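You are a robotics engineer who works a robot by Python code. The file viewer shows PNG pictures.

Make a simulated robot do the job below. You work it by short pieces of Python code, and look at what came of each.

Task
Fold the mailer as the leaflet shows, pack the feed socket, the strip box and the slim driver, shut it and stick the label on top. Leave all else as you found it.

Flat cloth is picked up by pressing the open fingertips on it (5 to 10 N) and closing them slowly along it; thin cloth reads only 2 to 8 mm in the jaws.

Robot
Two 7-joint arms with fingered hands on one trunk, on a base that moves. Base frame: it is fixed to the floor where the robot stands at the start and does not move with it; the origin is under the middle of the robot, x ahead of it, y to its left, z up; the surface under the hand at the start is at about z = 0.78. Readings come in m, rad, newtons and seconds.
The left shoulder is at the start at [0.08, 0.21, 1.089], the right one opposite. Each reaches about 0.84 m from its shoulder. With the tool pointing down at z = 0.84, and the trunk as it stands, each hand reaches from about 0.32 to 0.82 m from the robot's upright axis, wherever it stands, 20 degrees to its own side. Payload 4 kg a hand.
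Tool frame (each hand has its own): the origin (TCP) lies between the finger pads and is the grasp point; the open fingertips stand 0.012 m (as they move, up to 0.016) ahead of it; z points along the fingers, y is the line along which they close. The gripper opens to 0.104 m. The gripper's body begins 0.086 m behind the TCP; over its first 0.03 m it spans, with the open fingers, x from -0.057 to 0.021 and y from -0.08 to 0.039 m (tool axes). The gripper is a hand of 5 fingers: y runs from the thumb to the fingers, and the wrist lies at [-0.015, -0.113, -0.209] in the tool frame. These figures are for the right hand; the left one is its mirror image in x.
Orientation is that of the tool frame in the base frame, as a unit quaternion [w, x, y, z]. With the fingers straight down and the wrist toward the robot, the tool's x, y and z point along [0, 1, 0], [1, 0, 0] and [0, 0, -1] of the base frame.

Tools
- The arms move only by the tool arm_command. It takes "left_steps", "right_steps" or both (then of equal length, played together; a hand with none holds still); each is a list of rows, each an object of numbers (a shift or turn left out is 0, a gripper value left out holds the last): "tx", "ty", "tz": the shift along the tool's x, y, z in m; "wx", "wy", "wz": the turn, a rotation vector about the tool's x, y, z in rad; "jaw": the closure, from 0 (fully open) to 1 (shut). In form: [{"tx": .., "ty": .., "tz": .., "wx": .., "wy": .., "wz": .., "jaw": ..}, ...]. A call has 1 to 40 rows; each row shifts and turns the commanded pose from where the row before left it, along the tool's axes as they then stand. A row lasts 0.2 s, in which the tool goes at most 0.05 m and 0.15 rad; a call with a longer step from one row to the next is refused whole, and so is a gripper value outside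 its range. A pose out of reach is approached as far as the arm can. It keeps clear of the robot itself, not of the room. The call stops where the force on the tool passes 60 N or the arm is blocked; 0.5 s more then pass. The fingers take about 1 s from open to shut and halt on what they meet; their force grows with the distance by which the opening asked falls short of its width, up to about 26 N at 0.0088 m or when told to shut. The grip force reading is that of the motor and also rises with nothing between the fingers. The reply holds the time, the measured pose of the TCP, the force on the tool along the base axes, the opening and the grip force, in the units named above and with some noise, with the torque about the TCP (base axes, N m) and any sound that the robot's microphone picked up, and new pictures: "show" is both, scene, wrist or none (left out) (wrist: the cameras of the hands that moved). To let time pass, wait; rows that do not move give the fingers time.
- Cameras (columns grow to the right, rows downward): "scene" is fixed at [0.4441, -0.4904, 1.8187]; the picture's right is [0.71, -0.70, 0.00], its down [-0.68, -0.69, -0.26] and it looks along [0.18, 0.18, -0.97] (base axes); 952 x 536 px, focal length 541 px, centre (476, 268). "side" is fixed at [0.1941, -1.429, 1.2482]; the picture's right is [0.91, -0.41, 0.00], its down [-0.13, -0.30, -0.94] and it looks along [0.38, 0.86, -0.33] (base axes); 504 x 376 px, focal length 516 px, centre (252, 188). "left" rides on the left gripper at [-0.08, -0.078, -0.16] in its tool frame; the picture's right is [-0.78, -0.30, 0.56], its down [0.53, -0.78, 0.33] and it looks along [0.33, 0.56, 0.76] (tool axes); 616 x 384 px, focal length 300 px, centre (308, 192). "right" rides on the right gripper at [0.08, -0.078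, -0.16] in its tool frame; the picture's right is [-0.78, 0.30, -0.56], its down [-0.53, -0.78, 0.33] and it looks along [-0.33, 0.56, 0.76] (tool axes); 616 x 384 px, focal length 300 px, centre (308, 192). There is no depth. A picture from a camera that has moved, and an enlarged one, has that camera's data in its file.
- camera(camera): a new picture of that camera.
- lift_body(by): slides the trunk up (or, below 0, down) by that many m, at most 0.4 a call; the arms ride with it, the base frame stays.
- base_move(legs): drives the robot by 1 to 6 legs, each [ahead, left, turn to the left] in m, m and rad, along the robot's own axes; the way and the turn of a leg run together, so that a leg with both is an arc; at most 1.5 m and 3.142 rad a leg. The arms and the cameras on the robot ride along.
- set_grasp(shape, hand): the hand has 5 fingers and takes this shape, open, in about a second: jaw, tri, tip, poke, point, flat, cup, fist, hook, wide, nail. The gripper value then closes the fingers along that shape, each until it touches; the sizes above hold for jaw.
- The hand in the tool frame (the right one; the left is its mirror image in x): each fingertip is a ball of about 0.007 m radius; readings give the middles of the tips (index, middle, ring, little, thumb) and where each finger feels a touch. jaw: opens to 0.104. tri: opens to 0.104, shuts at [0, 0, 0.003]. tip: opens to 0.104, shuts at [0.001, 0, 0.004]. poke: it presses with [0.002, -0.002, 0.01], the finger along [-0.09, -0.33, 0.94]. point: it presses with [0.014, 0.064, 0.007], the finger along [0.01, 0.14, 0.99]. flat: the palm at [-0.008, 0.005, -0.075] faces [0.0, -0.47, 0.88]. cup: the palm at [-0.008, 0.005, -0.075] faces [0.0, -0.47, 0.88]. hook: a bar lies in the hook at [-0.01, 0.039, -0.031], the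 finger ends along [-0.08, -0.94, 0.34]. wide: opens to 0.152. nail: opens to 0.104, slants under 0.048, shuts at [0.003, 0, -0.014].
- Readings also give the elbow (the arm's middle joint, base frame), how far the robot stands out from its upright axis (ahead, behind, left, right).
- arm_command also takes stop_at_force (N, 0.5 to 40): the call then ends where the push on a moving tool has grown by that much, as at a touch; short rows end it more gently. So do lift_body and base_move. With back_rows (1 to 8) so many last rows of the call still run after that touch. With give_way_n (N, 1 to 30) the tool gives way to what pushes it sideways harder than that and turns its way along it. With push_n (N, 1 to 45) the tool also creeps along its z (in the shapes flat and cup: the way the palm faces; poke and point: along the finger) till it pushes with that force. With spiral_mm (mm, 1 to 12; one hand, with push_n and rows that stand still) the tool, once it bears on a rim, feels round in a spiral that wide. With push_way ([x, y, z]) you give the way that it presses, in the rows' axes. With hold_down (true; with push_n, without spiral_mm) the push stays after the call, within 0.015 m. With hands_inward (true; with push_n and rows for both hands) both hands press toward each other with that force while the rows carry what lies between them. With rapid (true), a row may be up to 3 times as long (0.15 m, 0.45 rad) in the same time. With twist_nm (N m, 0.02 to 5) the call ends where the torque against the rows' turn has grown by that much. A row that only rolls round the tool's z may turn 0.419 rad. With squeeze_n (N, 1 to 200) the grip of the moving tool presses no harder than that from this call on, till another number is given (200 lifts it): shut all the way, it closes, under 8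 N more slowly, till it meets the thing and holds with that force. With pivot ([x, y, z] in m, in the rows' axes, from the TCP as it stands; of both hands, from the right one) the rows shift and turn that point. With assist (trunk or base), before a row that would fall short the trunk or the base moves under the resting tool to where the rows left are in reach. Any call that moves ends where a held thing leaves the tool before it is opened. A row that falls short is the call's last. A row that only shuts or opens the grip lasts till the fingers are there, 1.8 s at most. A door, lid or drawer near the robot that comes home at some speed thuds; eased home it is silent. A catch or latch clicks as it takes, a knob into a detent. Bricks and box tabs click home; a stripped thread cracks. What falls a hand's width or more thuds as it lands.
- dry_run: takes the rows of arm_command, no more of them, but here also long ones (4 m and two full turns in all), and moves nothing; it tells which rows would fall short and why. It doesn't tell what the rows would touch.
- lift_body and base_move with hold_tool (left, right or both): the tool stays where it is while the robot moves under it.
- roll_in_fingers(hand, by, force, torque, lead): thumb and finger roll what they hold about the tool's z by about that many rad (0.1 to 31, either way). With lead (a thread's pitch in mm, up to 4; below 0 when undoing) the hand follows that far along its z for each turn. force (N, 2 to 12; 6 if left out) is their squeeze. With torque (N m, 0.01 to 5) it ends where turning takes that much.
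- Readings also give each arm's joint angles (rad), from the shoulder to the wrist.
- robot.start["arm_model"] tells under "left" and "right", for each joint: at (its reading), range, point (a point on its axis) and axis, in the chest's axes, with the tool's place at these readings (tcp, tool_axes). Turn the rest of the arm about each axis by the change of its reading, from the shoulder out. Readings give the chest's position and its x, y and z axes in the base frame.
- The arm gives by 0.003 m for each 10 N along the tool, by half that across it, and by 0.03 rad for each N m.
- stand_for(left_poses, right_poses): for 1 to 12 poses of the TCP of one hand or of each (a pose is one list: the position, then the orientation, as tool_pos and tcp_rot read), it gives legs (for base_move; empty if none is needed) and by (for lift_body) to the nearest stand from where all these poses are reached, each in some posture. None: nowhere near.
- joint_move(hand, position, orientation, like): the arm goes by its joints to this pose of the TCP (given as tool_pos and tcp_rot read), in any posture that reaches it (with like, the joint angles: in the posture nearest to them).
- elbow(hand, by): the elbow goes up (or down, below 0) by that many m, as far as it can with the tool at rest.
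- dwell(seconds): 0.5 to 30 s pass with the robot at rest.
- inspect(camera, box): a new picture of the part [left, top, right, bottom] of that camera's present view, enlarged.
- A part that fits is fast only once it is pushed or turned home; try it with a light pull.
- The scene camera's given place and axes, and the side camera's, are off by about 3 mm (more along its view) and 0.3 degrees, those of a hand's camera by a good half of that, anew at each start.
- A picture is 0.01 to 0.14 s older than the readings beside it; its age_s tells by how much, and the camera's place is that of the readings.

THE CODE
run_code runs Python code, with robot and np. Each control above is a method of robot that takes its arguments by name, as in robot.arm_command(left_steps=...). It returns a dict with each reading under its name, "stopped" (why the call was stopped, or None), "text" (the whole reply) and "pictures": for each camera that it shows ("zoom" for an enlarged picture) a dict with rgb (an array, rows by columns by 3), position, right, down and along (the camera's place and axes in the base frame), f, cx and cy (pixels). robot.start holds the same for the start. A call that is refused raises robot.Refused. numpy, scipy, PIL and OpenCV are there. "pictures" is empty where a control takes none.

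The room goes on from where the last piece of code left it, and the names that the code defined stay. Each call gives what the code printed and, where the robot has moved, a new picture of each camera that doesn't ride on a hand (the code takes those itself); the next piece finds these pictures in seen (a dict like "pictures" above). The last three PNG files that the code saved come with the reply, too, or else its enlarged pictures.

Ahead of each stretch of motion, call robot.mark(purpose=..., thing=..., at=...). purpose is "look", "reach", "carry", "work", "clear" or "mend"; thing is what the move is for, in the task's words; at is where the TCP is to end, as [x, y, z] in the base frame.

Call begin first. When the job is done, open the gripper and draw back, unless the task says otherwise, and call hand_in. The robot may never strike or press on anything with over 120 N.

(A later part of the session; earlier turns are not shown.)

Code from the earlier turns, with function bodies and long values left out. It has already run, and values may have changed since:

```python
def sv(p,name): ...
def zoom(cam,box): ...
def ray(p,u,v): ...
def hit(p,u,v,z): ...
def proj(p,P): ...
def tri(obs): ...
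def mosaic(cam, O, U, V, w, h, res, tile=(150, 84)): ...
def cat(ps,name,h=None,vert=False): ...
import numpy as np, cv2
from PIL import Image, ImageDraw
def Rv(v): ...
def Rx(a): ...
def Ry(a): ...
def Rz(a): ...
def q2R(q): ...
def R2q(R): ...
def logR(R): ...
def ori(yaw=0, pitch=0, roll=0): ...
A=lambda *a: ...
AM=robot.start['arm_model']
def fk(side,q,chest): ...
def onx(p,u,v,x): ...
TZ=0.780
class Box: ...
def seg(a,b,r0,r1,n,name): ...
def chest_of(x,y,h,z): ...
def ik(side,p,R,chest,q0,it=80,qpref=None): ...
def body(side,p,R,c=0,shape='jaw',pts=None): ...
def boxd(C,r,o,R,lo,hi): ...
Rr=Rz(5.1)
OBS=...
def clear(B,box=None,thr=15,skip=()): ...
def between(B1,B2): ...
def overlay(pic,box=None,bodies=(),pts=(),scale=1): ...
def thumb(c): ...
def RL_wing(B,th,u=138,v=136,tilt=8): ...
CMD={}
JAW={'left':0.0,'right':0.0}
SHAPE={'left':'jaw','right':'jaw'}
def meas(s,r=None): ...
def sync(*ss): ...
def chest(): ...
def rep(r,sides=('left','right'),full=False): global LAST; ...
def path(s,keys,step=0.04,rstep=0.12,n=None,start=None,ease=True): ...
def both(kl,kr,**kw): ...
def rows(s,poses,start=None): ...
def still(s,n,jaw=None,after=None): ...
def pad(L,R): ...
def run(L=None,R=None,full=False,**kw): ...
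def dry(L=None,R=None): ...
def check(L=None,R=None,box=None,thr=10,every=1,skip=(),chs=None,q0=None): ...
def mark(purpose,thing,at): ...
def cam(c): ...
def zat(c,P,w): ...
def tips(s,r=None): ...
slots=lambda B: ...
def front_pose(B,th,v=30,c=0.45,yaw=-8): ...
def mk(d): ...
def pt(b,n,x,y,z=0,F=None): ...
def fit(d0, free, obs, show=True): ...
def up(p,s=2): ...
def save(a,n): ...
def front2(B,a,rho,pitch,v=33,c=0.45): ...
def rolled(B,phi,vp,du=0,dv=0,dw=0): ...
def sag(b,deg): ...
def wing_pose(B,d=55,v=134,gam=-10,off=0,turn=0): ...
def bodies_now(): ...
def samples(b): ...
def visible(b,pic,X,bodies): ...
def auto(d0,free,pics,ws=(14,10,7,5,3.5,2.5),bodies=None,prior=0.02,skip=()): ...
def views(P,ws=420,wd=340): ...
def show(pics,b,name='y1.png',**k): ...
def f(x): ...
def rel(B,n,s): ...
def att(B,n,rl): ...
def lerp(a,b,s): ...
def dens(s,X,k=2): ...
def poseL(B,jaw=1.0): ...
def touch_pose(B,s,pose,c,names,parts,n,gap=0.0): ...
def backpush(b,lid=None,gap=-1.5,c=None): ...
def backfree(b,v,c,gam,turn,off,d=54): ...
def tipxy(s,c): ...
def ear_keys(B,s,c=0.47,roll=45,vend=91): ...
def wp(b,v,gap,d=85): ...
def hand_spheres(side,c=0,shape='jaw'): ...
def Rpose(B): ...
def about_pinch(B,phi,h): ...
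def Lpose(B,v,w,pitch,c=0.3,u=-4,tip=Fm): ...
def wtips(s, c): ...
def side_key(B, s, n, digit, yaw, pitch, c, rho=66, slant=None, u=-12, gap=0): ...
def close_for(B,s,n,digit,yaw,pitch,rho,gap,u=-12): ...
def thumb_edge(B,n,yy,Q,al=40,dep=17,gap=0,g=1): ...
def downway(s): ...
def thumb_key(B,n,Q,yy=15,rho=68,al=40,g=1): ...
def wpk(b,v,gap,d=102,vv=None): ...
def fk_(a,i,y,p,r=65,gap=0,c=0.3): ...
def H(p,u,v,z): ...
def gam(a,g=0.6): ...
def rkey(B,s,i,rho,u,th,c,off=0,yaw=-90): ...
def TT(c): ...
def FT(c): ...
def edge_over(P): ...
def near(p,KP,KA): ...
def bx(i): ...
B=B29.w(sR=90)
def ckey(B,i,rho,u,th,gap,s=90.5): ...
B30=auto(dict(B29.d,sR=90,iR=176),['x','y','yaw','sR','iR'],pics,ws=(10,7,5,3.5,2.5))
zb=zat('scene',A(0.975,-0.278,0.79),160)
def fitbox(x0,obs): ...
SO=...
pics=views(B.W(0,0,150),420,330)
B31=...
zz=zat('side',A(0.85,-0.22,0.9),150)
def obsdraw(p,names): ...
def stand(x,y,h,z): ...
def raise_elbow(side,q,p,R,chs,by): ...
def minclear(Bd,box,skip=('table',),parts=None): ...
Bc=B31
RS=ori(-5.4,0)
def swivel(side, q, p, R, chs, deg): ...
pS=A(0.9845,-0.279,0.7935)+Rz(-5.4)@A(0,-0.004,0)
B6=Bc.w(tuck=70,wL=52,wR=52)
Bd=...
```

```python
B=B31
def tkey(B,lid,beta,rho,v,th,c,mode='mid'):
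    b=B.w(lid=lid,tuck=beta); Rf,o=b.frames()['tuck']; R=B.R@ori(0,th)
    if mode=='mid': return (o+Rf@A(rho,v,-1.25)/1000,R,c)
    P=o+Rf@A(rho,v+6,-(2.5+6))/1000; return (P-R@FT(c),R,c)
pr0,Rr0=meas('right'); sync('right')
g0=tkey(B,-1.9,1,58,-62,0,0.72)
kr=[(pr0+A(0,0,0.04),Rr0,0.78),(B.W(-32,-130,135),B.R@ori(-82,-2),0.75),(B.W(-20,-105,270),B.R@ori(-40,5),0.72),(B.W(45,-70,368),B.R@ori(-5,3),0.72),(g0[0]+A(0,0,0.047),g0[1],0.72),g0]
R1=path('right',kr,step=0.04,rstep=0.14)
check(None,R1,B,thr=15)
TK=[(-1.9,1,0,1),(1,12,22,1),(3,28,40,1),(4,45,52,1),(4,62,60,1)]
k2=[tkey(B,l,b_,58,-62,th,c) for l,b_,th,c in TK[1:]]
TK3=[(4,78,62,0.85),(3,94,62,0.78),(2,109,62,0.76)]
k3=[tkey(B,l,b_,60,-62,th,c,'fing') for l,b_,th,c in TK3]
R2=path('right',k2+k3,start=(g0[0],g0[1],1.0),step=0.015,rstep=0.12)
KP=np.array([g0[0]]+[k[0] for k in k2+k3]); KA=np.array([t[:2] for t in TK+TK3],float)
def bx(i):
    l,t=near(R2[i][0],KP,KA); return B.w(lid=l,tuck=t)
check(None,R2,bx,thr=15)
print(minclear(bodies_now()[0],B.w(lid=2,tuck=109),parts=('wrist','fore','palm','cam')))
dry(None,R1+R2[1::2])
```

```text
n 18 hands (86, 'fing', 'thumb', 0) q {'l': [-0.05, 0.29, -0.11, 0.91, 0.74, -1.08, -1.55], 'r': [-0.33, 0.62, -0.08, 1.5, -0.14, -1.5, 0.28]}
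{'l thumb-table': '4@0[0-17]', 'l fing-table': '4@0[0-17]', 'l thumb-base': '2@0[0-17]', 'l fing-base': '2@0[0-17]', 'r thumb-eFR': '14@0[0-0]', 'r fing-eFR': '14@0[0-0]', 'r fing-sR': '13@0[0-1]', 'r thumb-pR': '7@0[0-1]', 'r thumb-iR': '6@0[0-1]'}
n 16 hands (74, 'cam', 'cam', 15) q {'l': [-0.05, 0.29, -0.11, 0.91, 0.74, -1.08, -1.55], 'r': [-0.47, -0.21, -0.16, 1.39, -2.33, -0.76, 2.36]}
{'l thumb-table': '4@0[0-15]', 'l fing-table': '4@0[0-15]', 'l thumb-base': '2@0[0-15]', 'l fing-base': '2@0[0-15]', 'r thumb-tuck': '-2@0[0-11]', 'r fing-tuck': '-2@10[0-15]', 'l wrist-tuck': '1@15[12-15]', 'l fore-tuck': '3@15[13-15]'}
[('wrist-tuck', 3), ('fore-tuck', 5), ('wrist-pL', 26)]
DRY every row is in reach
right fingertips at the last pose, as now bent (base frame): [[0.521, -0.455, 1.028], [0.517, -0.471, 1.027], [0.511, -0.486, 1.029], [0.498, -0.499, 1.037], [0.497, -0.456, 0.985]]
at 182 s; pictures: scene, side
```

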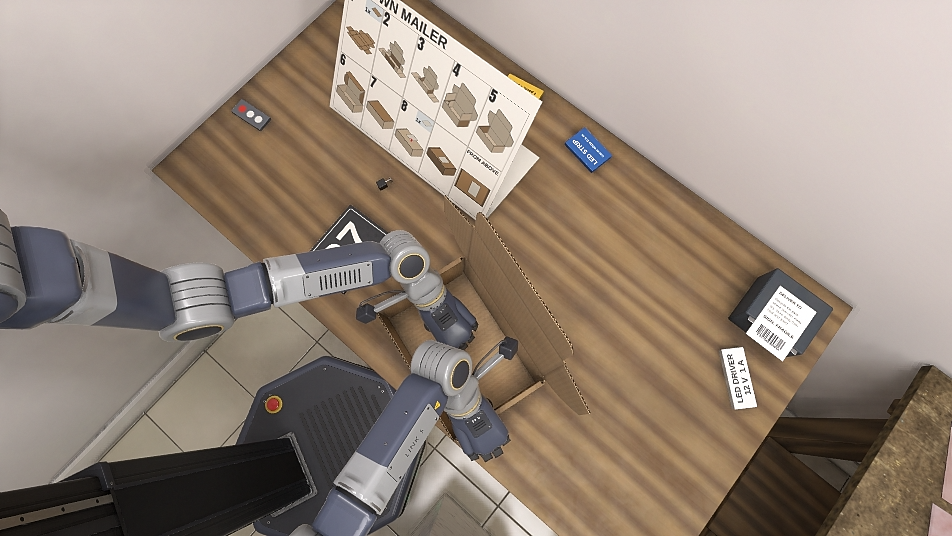

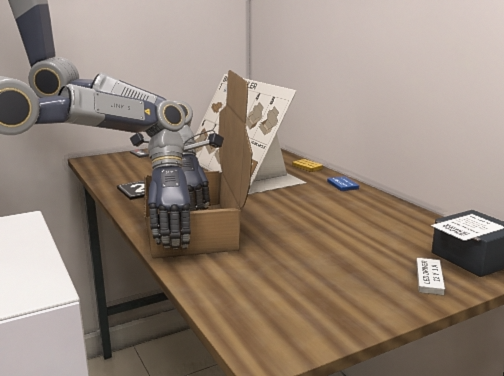

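```python
mark('reach','mailer: tuck flap',g0[0])
r=run(None,R1)
pics=views(B.W(60,0,250),420,300)
B32=auto(B31.d,['x','y','yaw','back','lid','tuck'],pics,ws=(7,5,3.5,2.5))
show(pics,B32)
Rf,o=B32.frames()['tuck']; print(((meas('right')[0]-o)@Rf*1000).round(1))
```

```text
t 186.5 stopped None ["right joints allow a turn about the tool's z of: [2.094, -2.269]"]
  l [ 0.4993 -0.3572  0.7935] dev [ 1.1 -0.5 -2. ] [-0.6  0.   0.1] F [-3.9, 0.0, 17.7] w 0.0001 g 14.9 el [ 0.27 -0.12  1.1 ] {'left_touch': [[-0.0062, 0.003, 0.0078], None, None, None, None]}
  r [ 0.5945 -0.4785  1.0957] dev [-1.8 -0.5 -0.9] [ 0.2 -0.   0.5] F [-0.2, 0.8, -0.5] w 0.0415 g 0.0 el [ 0.24 -0.51  1.13] {}
{'x': 0.5024, 'y': -0.3897, 'yaw': -12.6, 'front': 87.0, 'back': 87.1, 'eBL': 91.3, 'eFL': 94.0, 'eBR': 91.5, 'eFR': 88.4, 'sL': 90, 'z': 0, 'rol': 0, 'pitch': 0, 'iL': 179, 'wL': 2.3, 'sR': 90, 'iR': 179, 'lid': -2.2, 'tuck': 2.0, 'wR': -0.7} inl 0.96 n 401
[ 57.  -66.6   0.3]
at 186 s; pictures: scene, side, y1.png
```

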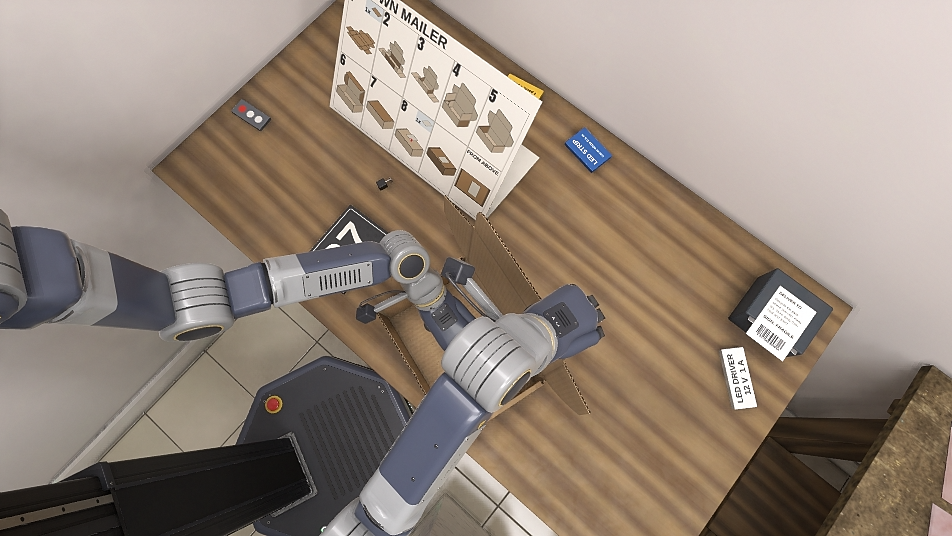

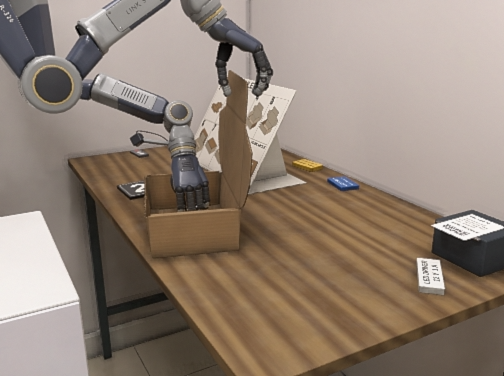

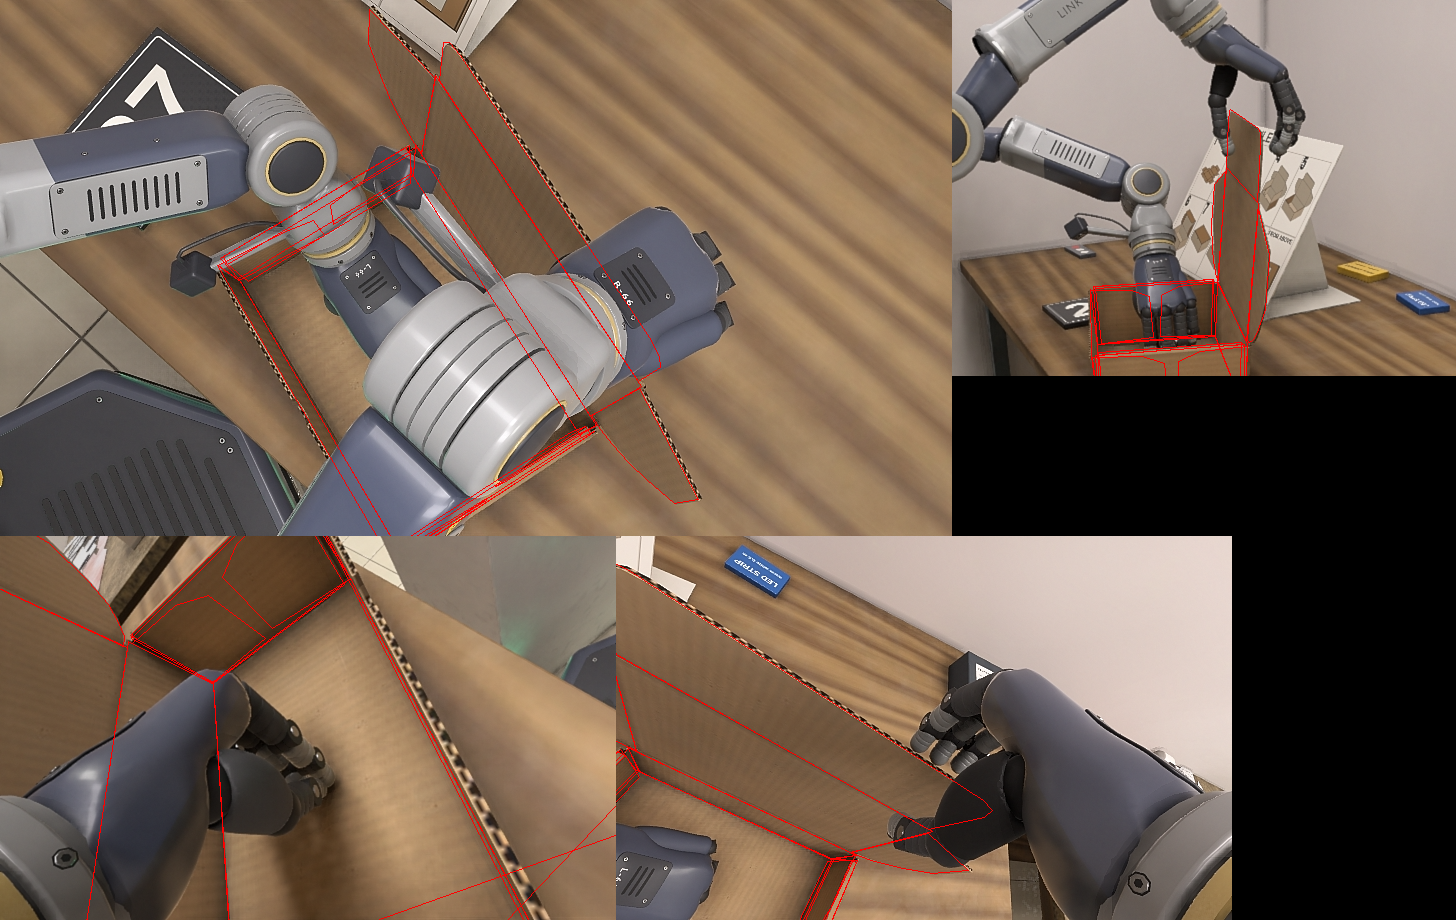

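```python
B=B32
TK=[(-2,2,0,1),(0,12,22,1),(1,28,40,1),(0,45,52,1),(-1,64,60,1)]
k2=[tkey(B,l,b_,57,-66,th,c) for l,b_,th,c in TK[1:]]
p0,R0c=CMD['right']
R2=[(p0,R0c,1.0)]+path('right',k2,start=(p0,R0c,1.0),step=0.015,rstep=0.11)
mark('work','mailer: fold the tuck flap in',R2[-1][0])
r=run(None,R2,full=True)
pics=views(B.W(60,0,230),420,300)
B33=auto(dict(B32.d,tuck=62,lid=0),['back','lid','tuck'],pics,ws=(14,10,7,5,3.5,2.5))
show(pics,B33)
Rf,o=B33.frames()['tuck']; print(((meas('right')[0]-o)@Rf*1000).round(1))
```

```text
t 190.7 stopped None ["right joints allow a turn about the tool's z of: [2.269, -0.524]"]
  l [ 0.4997 -0.3573  0.7935] dev [ 1.5 -0.6 -2. ] [-0.6 -0.1  0.1] F [-3.5, 0.4, 19.0] w 0.0001 g 14.5 el [ 0.27 -0.12  1.1 ] {'left_touch': [[-0.0064, 0.0035, 0.0082], None, None, None, None]}
    q [-0.056, 0.29, -0.106, 0.901, 0.75, -1.072, -1.559] tips [[-0.0059, 0.0016, 0.004], [0.0107, 0.0018, 0.0021], [0.0277, 0.0032, -0.0003], [0.0434, 0.0054, -0.012], [0.0021, -0.002, 0.0006]] T [-0.07, 0.21, -0.03]
  r [ 0.537  -0.4641  1.0731] dev [-3.9  1.8  4.6] [-0.9  0.   0.5] F [-1.3, 0.5, 5.5] w 0.0 g 25.6 el [ 0.01 -0.51  1.1 ] {'right_touch': [[0.003, -0.0004, 0.0027], [-0.0095, -0.0002, 0.0041], [-0.0285, -0.0007, -0.0004], [-0.0428, 0.0001, -0.0121], [0.0003, -0.0029, 0.0032]]}
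    q [-0.354, -0.169, -0.209, 1.607, -2.096, -0.529, 2.046] tips [[0.004, 0.0041, 0.0025], [-0.01, 0.0039, 0.0044], [-0.0279, 0.0038, 0.0005], [-0.0428, 0.0045, -0.012], [-0.0001, -0.0076, 0.0029]] T [-0.34, 0.12, 0.21]
{'x': 0.5024, 'y': -0.3897, 'yaw': -12.6, 'front': 87.0, 'back': 86.6, 'eBL': 91.3, 'eFL': 94.0, 'eBR': 91.5, 'eFR': 88.4, 'sL': 90, 'z': 0, 'rol': 0, 'pitch': 0, 'iL': 179, 'wL': 2.3, 'sR': 90, 'iR': 179, 'lid': 1.6, 'tuck': 57.9, 'wR': -0.7} inl 0.90 n 381
[ 58.3 -65.1  -1.6]
at 191 s; pictures: scene, side, y1.png
```

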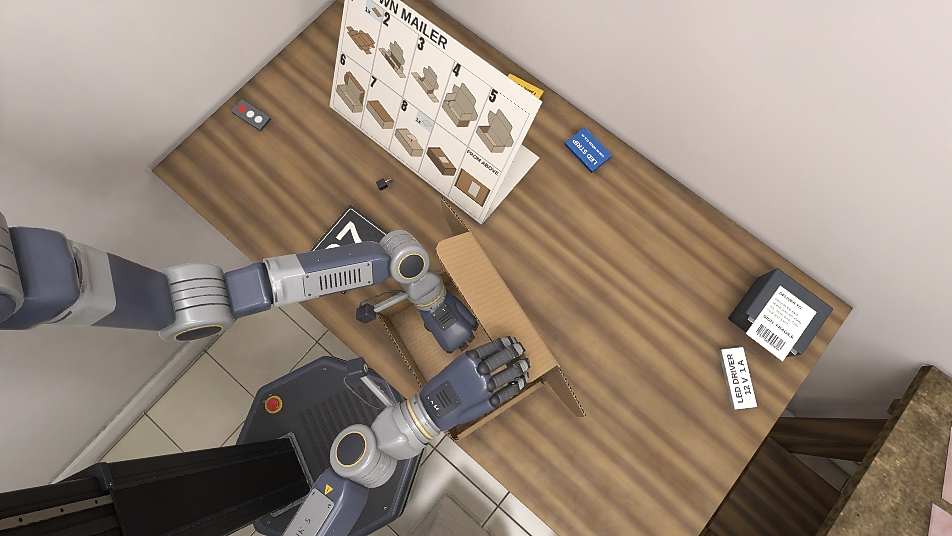

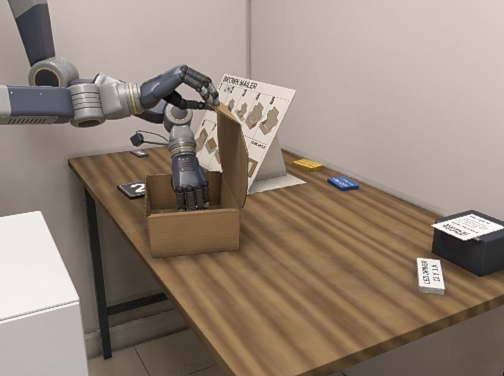

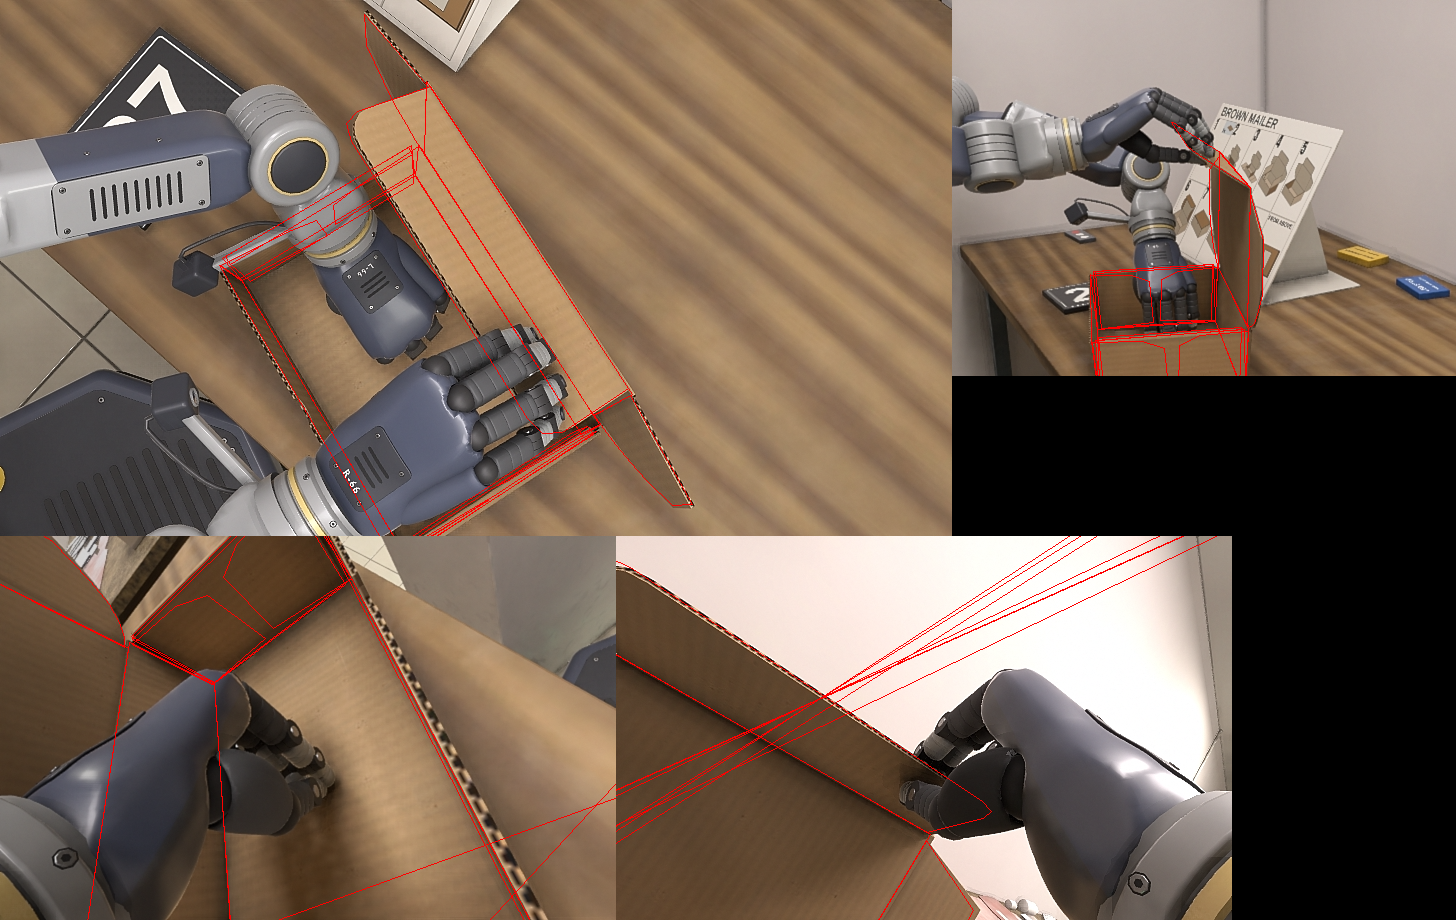

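```python
TK3=[(-2,80,63,0.88),(-3,96,66,0.82),(-4,111,68,0.78)]
k3=[tkey(B,l,b_,58,-66,th,c,'fing') for l,b_,th,c in TK3]
R3=path('right',k3,step=0.014,rstep=0.11)
KP=np.array([CMD['right'][0]]+[k[0] for k in k3]); KA=np.array([(-1,64)]+[t[:2] for t in TK3],float)
def bx(i):
    l,t=near(R3[i][0],KP,KA); return B.w(lid=l,tuck=t)
check(None,R3,bx,thr=25)
mark('work','mailer: fold the tuck flap in',R3[-1][0])
r=run(None,R3,full=True)
pics=views(B.W(60,0,230),420,300)
B34=auto(dict(B33.d,tuck=104,lid=0),['back','lid','tuck'],pics,ws=(14,10,7,5,3.5,2.5))
show(pics,B34)
```

```text
n 6 hands (57, 'cam', 'cam', 5) q {'l': [-0.06, 0.3, -0.11, 0.89, 0.74, -1.08, -1.55], 'r': [-0.52, -0.11, -0.09, 1.24, -2.46, -0.86, 2.5]}
{'l thumb-table': '4@0[0-5]', 'l fing-table': '4@0[0-5]', 'l thumb-base': '2@0[0-5]', 'l fing-base': '2@0[0-5]', 'r thumb-tuck': '5@0[0-5]', 'r fing-tuck': '-1@0[0-5]', 'l wrist-tuck': '10@5[2-5]', 'l fore-tuck': '12@5[3-5]'}
t 192.4 stopped None ["right joints allow a turn about the tool's z of: [1.571, -0.349]"]
  l [ 0.498  -0.3583  0.794 ] dev [-0.2 -1.6 -1.5] [-0.6  0.   0.1] F [-3.6, -0.3, 18.5] w 0.0001 g 15.1 el [ 0.27 -0.12  1.1 ] {'left_touch': [[-0.0065, 0.0029, 0.0073], None, None, None, None]}
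    q [-0.056, 0.288, -0.106, 0.902, 0.75, -1.072, -1.559] tips [[-0.0059, 0.0016, 0.004], [0.0107, 0.0018, 0.0021], [0.0277, 0.0032, -0.0003], [0.0434, 0.0054, -0.012], [0.0021, -0.002, 0.0006]] T [-0.04, 0.18, -0.03]
  r [ 0.5238 -0.4615  1.0148] dev [-4.3  1.6  3.1] [ 0.  -0.4  0.6] F [-0.9, -0.1, 4.5] w 0.0421 g 0.0 el [ 0.02 -0.51  1.09] {'right_touch': [[0.0068, 0.025, 0.0063], [-0.0122, 0.024, 0.0051], [-0.0273, 0.0235, 0.0019], None, None]}
    q [-0.476, -0.134, -0.129, 1.274, -2.48, -0.86, 2.508] tips [[0.0067, 0.0301, 0.0032], [-0.012, 0.0301, 0.0018], [-0.0287, 0.0278, 0.0001], [-0.0416, 0.0254, -0.0125], [0.0004, -0.0243, 0.0034]] T [-0.09, -0.04, 0.0]
{'x': 0.5024, 'y': -0.3897, 'yaw': -12.6, 'front': 87.0, 'back': 86.7, 'eBL': 91.3, 'eFL': 94.0, 'eBR': 91.5, 'eFR': 88.4, 'sL': 90, 'z': 0, 'rol': 0, 'pitch': 0, 'iL': 179, 'wL': 2.3, 'sR': 90, 'iR': 179, 'lid': -0.7, 'tuck': 101.7, 'wR': -0.7} inl 0.91 n 390
at 193 s; pictures: scene, side, y1.png
```

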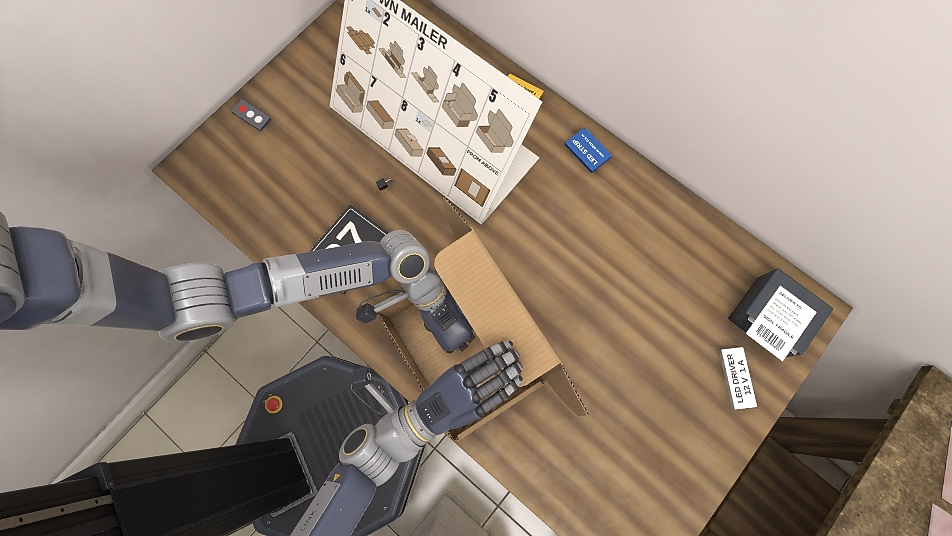

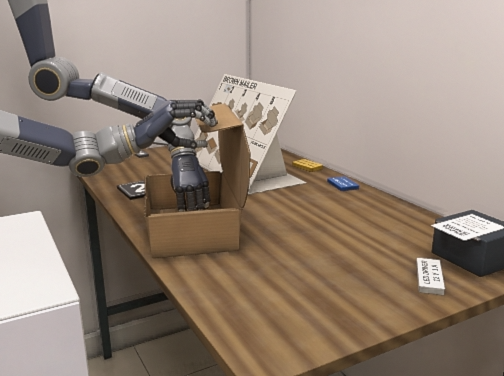

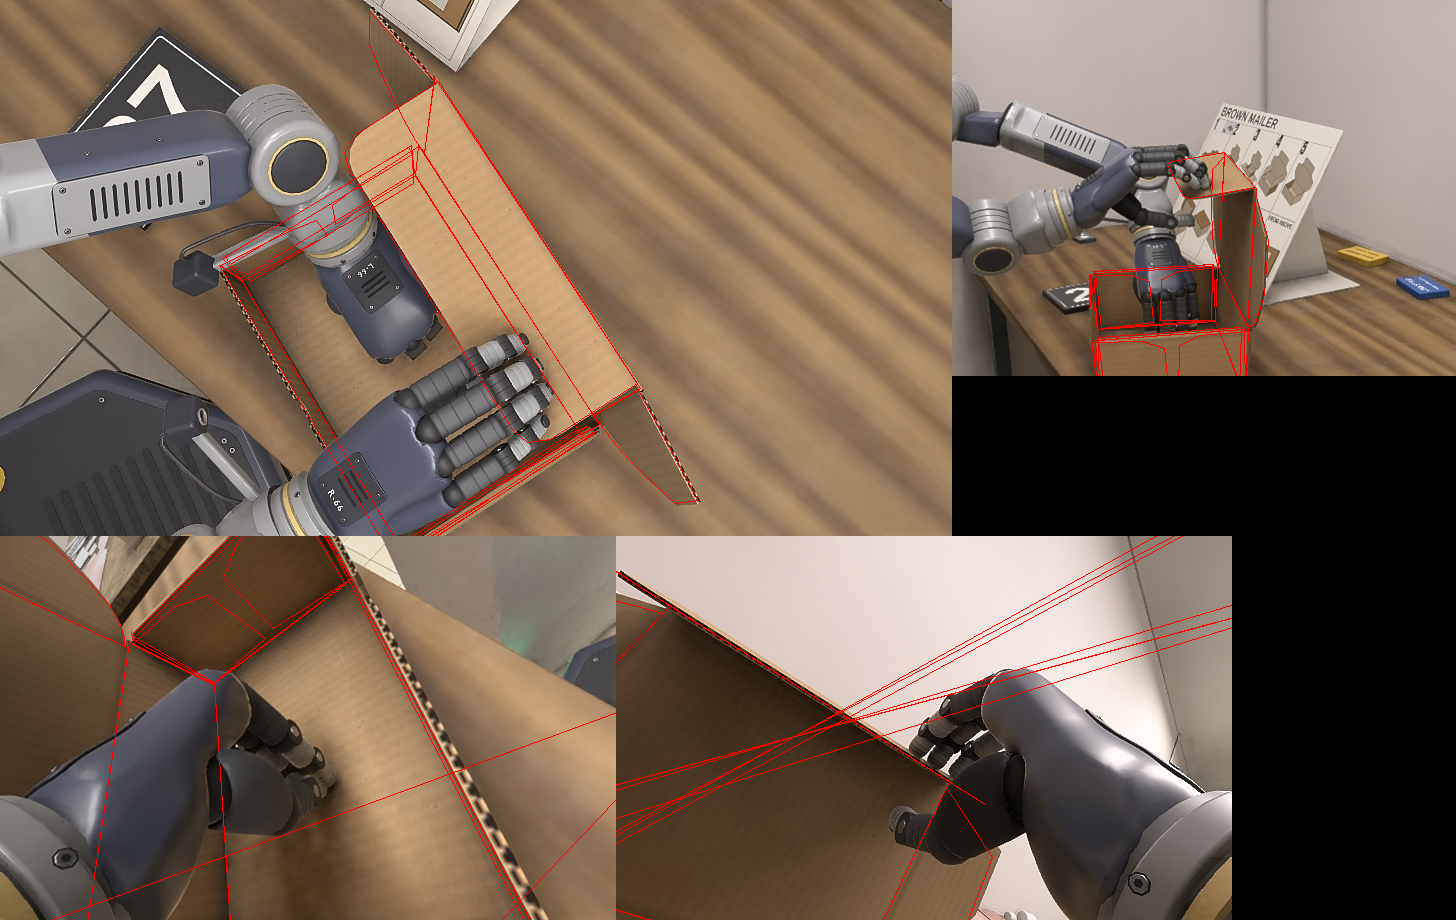

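```python
k4=[tkey(B,-4,117,58,-66,68,0.78,'fing')]
Ra_=path('right',k4,n=1)+still('right',1,after=[k4[0]])
k5=[tkey(B,-3,98,58,-66,66,0.78,'fing'),tkey(B,-2,78,60,-66,62,0.76,'fing'),tkey(B,-2,62,66,-66,58,0.72,'fing')]
pw=k5[-1][0]+B.R@A(-0.06,-0.03,0.025)
k5+=[(pw,B.R@ori(-3,48),0.72)]
Rb_=path('right',k5,start=k4[0],step=0.02,rstep=0.11)
R=Ra_+Rb_
mark('work','mailer: fold the tuck flap in',k4[0][0]); r=run(None,Ra_)
mark('clear','mailer: tuck flap',pw); r=run(None,Rb_)
pics=views(B.W(60,0,230),420,300)
B35=auto(dict(B34.d,tuck=70,lid=0),['x','y','yaw','back','lid','tuck'],pics,ws=(20,14,10,7,5,3.5,2.5))
show(pics,B35)
```

```text
t 194.0 stopped None ["right joints allow a turn about the tool's z of: [1.571, -0.349]"]
  l [ 0.498  -0.3583  0.794 ] dev [-0.2 -1.6 -1.5] [-0.6  0.   0.1] F [-3.2, -0.4, 18.8] w 0.0001 g 14.8 el [ 0.27 -0.12  1.09] {'left_touch': [[-0.0062, 0.0032, 0.0083], None, None, None, None]}
  r [ 0.5261 -0.4621  1.0097] dev [-3.   1.2  4.1] [ 0.  -0.6  0.3] F [-0.5, 0.8, 4.9] w 0.0343 g 0.1 el [ 0.02 -0.51  1.09] {'right_touch': [[0.0063, 0.0182, 0.0073], [-0.0136, 0.023, 0.012], None, None, None]}
t 196.2 stopped None ["right joints allow a turn about the tool's z of: [5.061, -0.175]"]
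  l [ 0.498  -0.3584  0.794 ] dev [-0.2 -1.7 -1.5] [-0.6 -0.1  0.1] F [-2.8, -0.2, 19.0] w 0.0001 g 14.8 el [ 0.27 -0.12  1.09] {'left_touch': [[-0.0058, 0.0029, 0.0082], None, None, None, None]}
  r [ 0.4557 -0.4768  1.0846] dev [-3.4  1.6 -0.1] [-0.1  0.2  0.3] F [-0.6, -0.5, -0.1] w 0.0434 g 0.1 el [-0.07 -0.49  1.13] {}
{'x': 0.5023, 'y': -0.3911, 'yaw': -12.9, 'front': 87.0, 'back': 86.2, 'eBL': 91.3, 'eFL': 94.0, 'eBR': 91.5, 'eFR': 88.4, 'sL': 90, 'z': 0, 'rol': 0, 'pitch': 0, 'iL': 179, 'wL': 2.3, 'sR': 90, 'iR': 179, 'lid': -0.5, 'tuck': 71.6, 'wR': -0.7} inl 0.93 n 447
at 196 s; pictures: scene, side, y1.png
```

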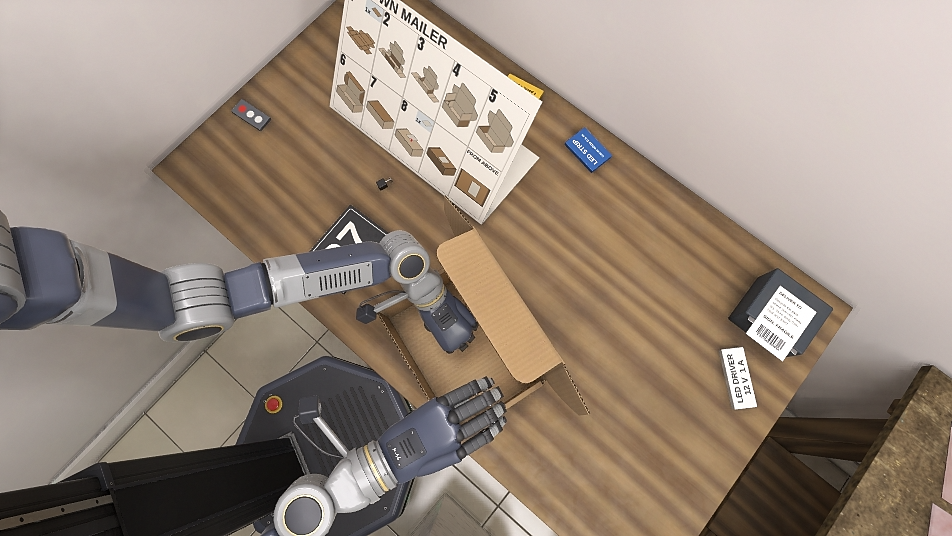

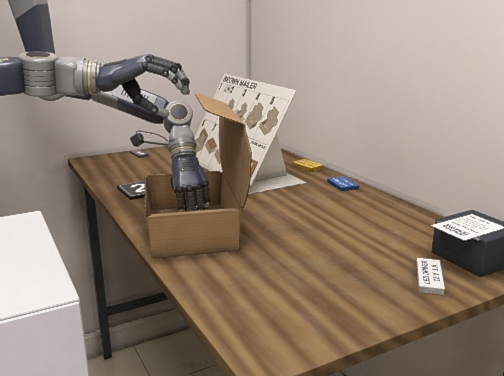

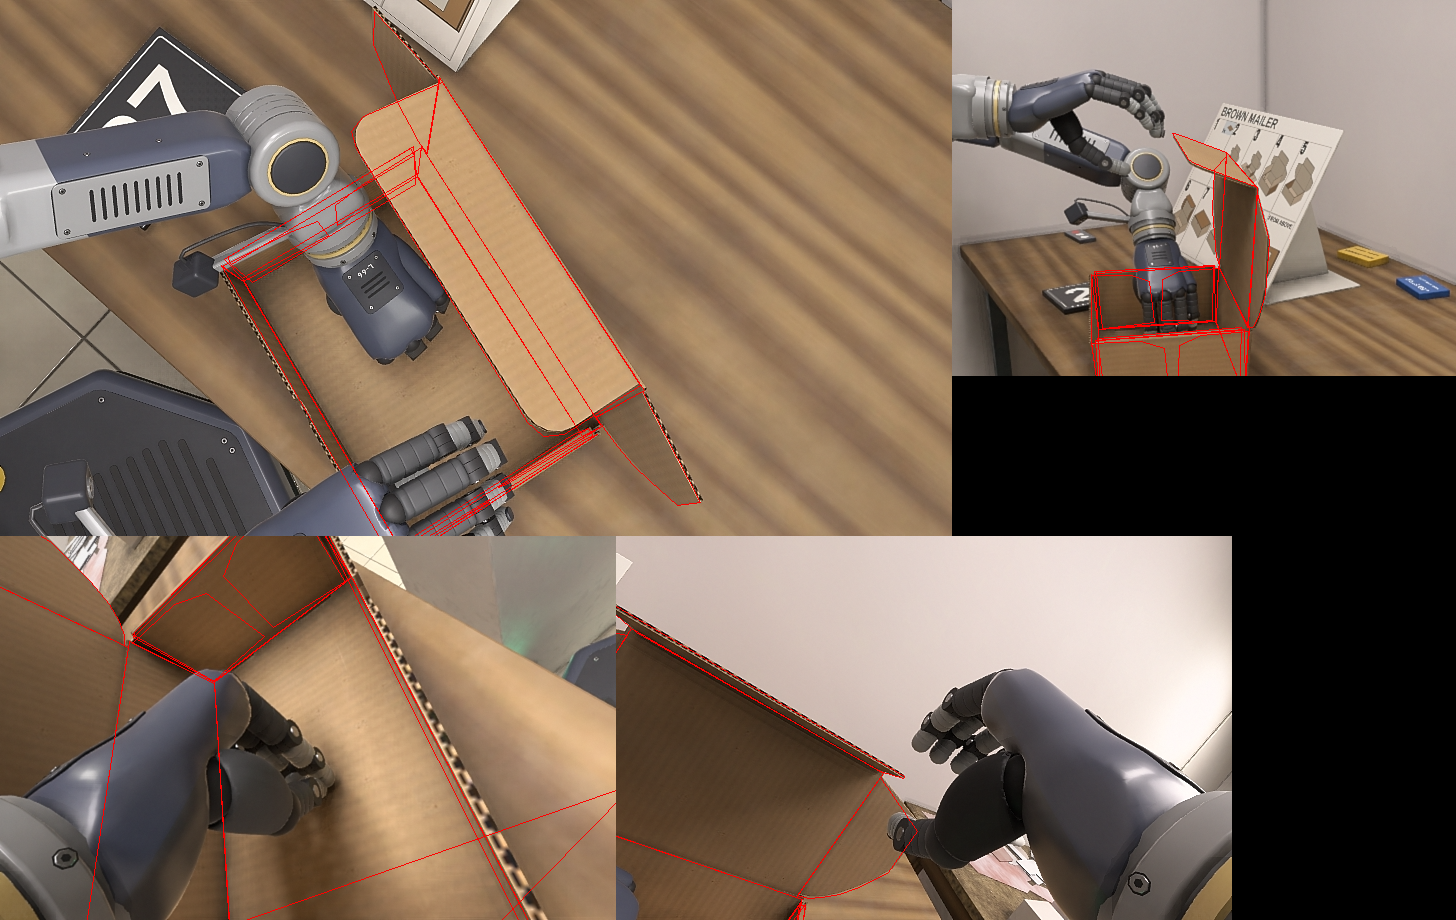

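```python
B=B35
pl0,Rl0=meas('left'); off=A(0,0,0.011)
CMD['left']=(pl0-off,Rl0)
Rso=ori(-90-16,0); pso=A(SO[0],SO[1],0.7935)
kl=[(B.W(-16,36,45),Rl0,1.0),(B.W(-40,45,118),None,1.0),(B.W(-45,135,138),None,1.0),(A(0.555,-0.125,0.905),Rso,1.0),(pso+A(-0.006,-0.003,0.062),Rso,1.0)]
L=path('left',kl,step=0.04)
check(L,None,B,thr=25); dry(L,None)
```

```text
n 14 hands (109, 'cam', 'cam', 3) q {'l': [0.64, 0.8, 0.05, 0.36, 0.47, -1.58, -2.31], 'r': [-0.18, -0.43, -0.35, 1.97, -1.54, -0.47, 1.42]}
{'l thumb-table': '16@0[0-0]', 'l fing-table': '16@0[0-0]', 'l thumb-base': '14@0[0-0]', 'l fing-base': '14@0[0-0]', 'l fore-tuck': '25@1[1-1]', 'l wrist-tuck': '21@2[1-2]'}
DRY every row is in reach
left fingertips at the last pose, as now bent (base frame): [[0.61, -0.037, 0.858], [0.627, -0.041, 0.859], [0.643, -0.047, 0.862], [0.657, -0.053, 0.874], [0.619, -0.035, 0.861]]
at 196 s; pictures: scene, side
```

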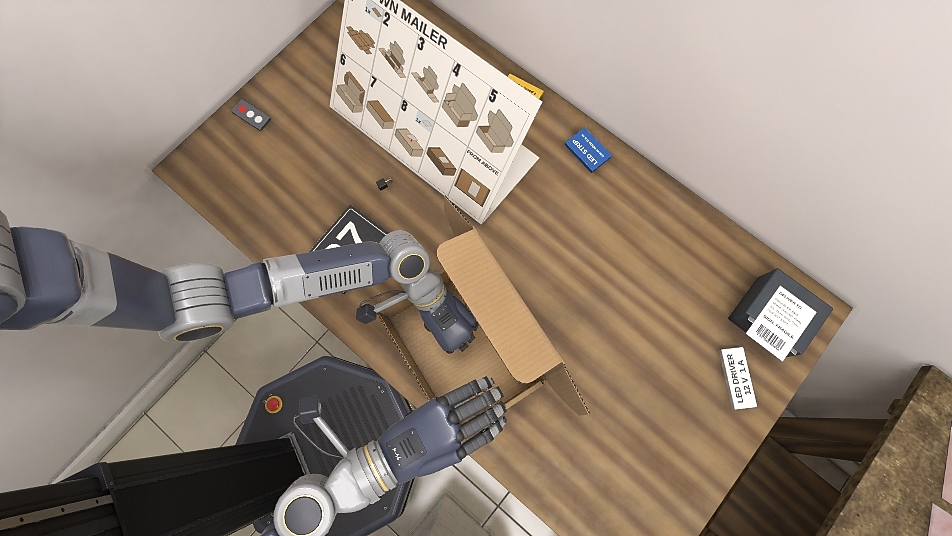

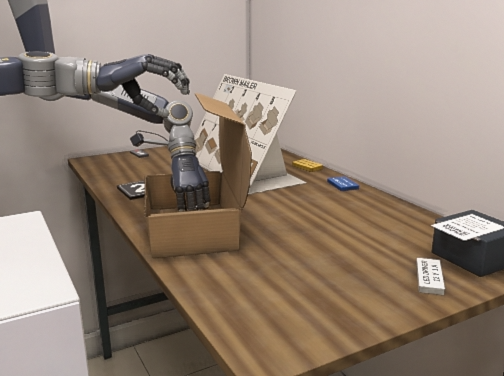

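```python
kl[-2]=(A(0.555,-0.125,0.922),Rso,1.0); kl[-1]=(pso+A(0,0,0.11),Rso,1.0)
L=path('left',kl,step=0.04)
mark('reach','feed socket',pso)
r=run(L,None)
if not r['stopped']:
    r=robot.set_grasp(shape='tip',hand='left'); SHAPE['left']='tip'; JAW['left']=0.0; rep(r,full=True); sync('left')
    pl=cam('left'); zl=zat('left',A(SO[0],SO[1],0.79),110)
    cs=[A(SO[0],SO[1],TZ)+Rz(SO[2])@A(sx*SO[3]/2,sy*SO[4]/2,sz*SO[5]) for sx in(-1,1) for sy in(-1,1) for sz in(0,1)]
    cat([pl,overlay(zl,pts=cs)],'y1.png'); save(up(zl,2),'y2.png')
```

```text
t 199.6 stopped None ["left joints allow a turn about the tool's z of: [1.047, -4.887]"]
  l [ 0.6229 -0.0326  0.9095] dev [-0.8  2.1  6. ] [ 0.7 -0.2  0.1] F [0.1, -0.6, -0.4] w 0.0001 g 15.2 el [ 0.38 -0.04  1.15] {}
  r [ 0.4582 -0.4769  1.0837] dev [-0.9  1.5 -1. ] [-0.2  0.1  0.3] F [0.2, 0.0, -0.7] w 0.0434 g 0.1 el [-0.07 -0.49  1.13] {}
t 200.5 stopped None 
  l [ 0.6234 -0.0329  0.9094] dev [-0.3  1.8  5.9] [ 0.9 -0.4  0.1] F [0.1, -0.5, -0.9] w 0.094 g 0.1 el [ 0.38 -0.04  1.15] {}
    q [0.623, 0.74, 0.098, 0.661, 0.436, -1.785, -2.211] tips [[-0.0007, 0.057, 0.0027], [0.0088, -0.0043, -0.046], [0.0243, -0.0085, -0.0517], [0.0357, -0.0097, -0.0592], [0.0005, -0.0555, 0.0014]] T [0.01, 0.0, -0.01]
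  r [ 0.4583 -0.4769  1.0836] dev [-0.8  1.5 -1.1] [-0.2  0.1  0.3] F [0.7, 0.0, 0.6] w 0.0434 g 0.0 el [-0.07 -0.49  1.13] {}
    q [-0.187, -0.452, -0.349, 1.981, -1.562, -0.471, 1.435] tips [[0.0059, 0.0297, 0.004], [-0.0108, 0.0292, 0.004], [-0.028, 0.0272, -0.0004], [-0.0421, 0.0309, -0.013], [0.0001, -0.0289, 0.0034]] T [0.02, 0.0, 0.01]
at 201 s; pictures: scene, side, y1.png, y2.png
```

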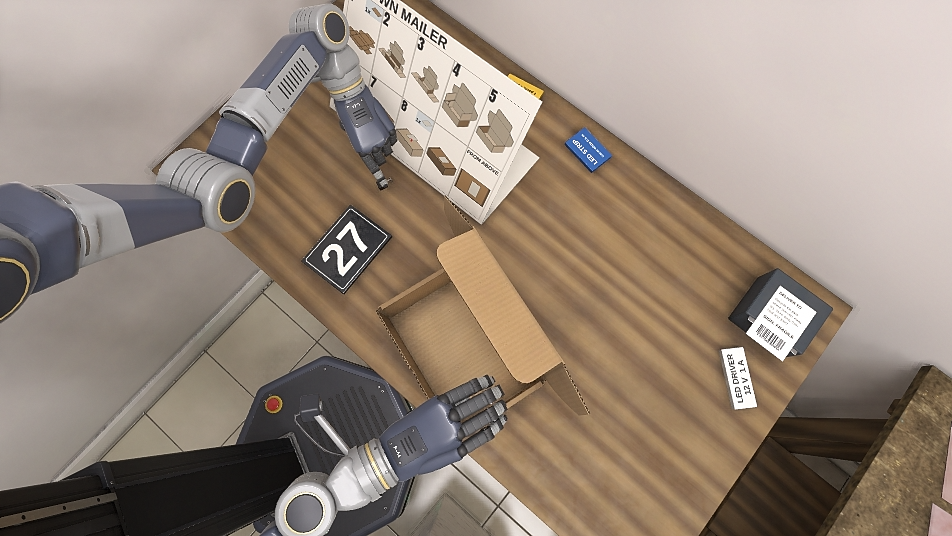

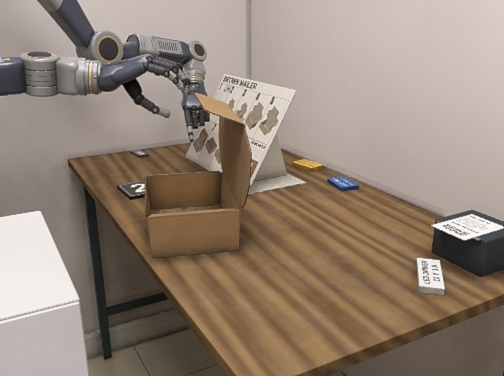

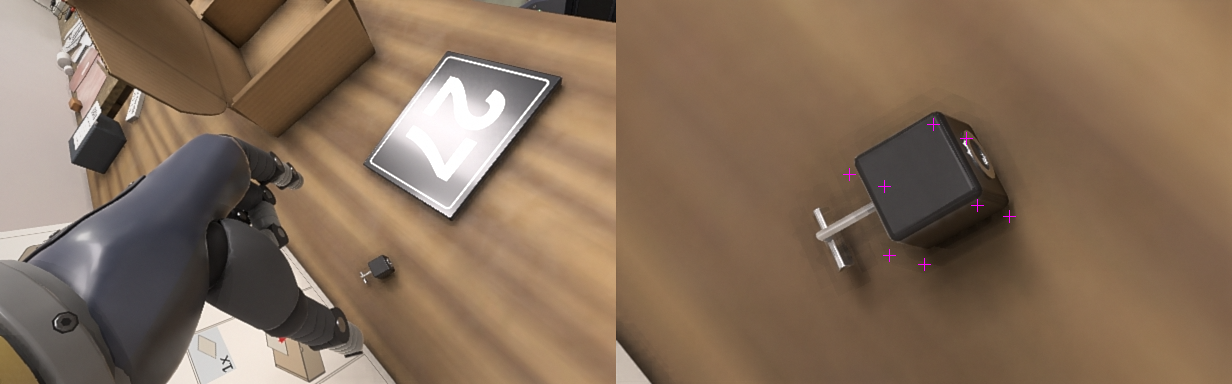

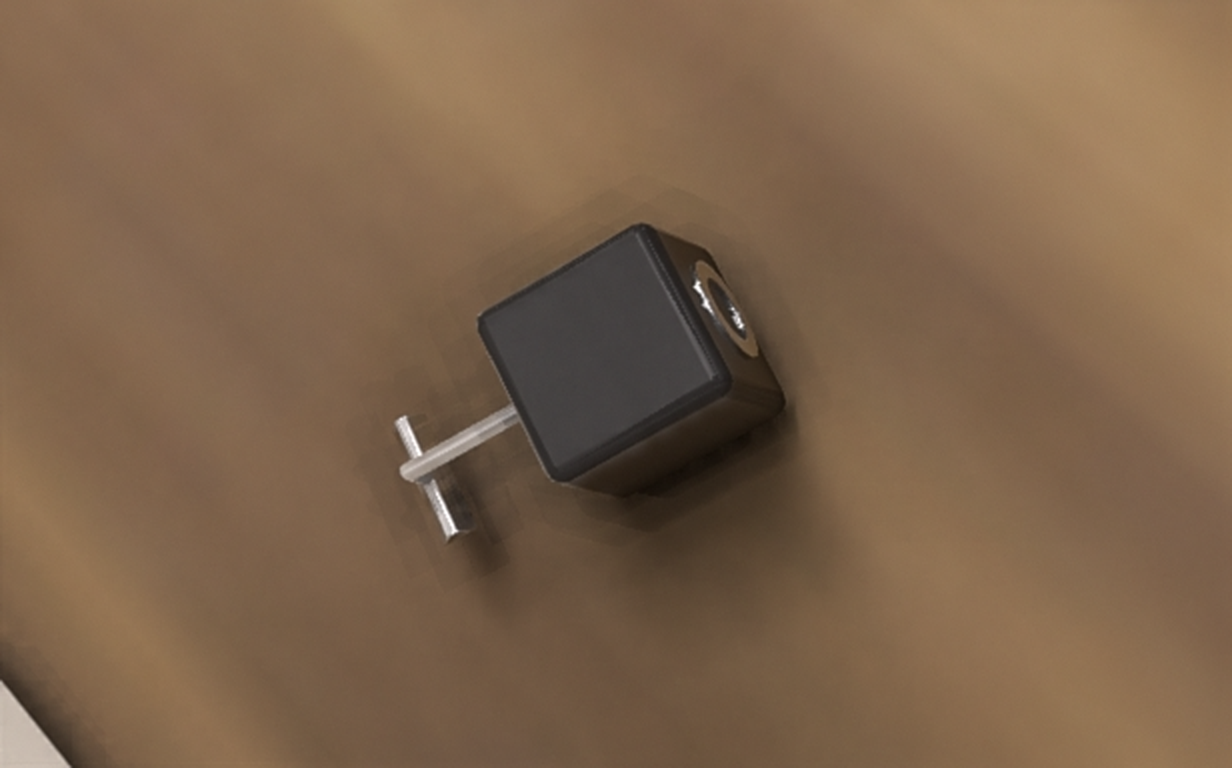

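```python
SO2=fitbox(SO,[(zl,s,u/2,v/2) for s,u,v in[((1,-1,1),474,316),((-1,-1,1),648,220),((-1,1,1),735,388),((1,1,1),556,487),((-1,1,0),790,410),((1,1,0),625,498),((-1,-1,0),708,250)]])
pso=A(0.7*SO2[0]+0.3*SO[0],0.7*SO2[1]+0.3*SO[1],0.794); Rso=ori(-90+0.7*SO2[2]+0.3*SO[2],0)
pso=pso+Rso@A(0.0012,0,0)
mark('reach','feed socket',pso)
r=robot.lift_body(by=-0.075); rep(r); sync()
L=path('left',[(pso+A(0,0,0.02),Rso,0.6),(pso,Rso,0.62)],step=0.012)
L+=still('left',1,after=L)
r=run(L,None,stop_at_force=5,full=True)
zl=zat('left',A(SO2[0],SO2[1],0.79),200); save(up(zl,2),'y1.png')
```

```text
[  0.6216  -0.036  -14.7337   0.017    0.0154   0.0149] [0.3 0.1 0.2 0.3 0.2 0.4 0.2]
t 202.5 stopped None 
  l [ 0.6232 -0.0326  0.8358] dev [ -0.2   0.3 -73.6] [-0.2  0.1 -0.1] F [-0.5, -0.5, 0.2] w 0.097 g 0.0 el [ 0.39 -0.04  1.08] {}
  r [ 0.458  -0.4755  1.0085] dev [ -1.1   2.9 -76.2] [-0.2  0.1  0.3] F [0.5, -0.1, 0.4] w 0.0434 g 0.0 el [-0.06 -0.49  1.05] {}
t 205.4 stopped None ["left joints allow a turn about the tool's z of: [0.349, -4.538]"]
  l [ 0.6235 -0.0371  0.7923] dev [ 0.1 -1.2 -1.7] [-0.1  0.1 -0.2] F [-0.3, 0.7, -0.3] w 0.04 g 0.0 el [ 0.4  -0.04  1.09] {}
    q [0.63, 0.773, 0.103, 0.457, 0.436, -1.634, -2.269] tips [[0.0003, 0.0262, 0.0041], [0.0091, -0.0044, -0.0473], [0.0254, -0.0075, -0.0548], [0.0355, -0.0078, -0.0619], [0.0004, -0.028, 0.0032]] T [0.04, -0.01, 0.0]
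  r [ 0.4583 -0.4753  1.0081] dev [ 0.3  0.2 -0.4] [0. 0. 0.] F [-0.3, 0.2, -0.1] w 0.0434 g 0.2 el [-0.07 -0.49  1.05] {}
    q [-0.192, -0.45, -0.346, 1.977, -1.566, -0.473, 1.44] tips [[0.0059, 0.0297, 0.004], [-0.0108, 0.0292, 0.004], [-0.028, 0.0272, -0.0004], [-0.0421, 0.0309, -0.013], [0.0001, -0.0289, 0.0034]] T [0.0, -0.04, 0.03]
at 205 s; pictures: scene, side, y1.png
```

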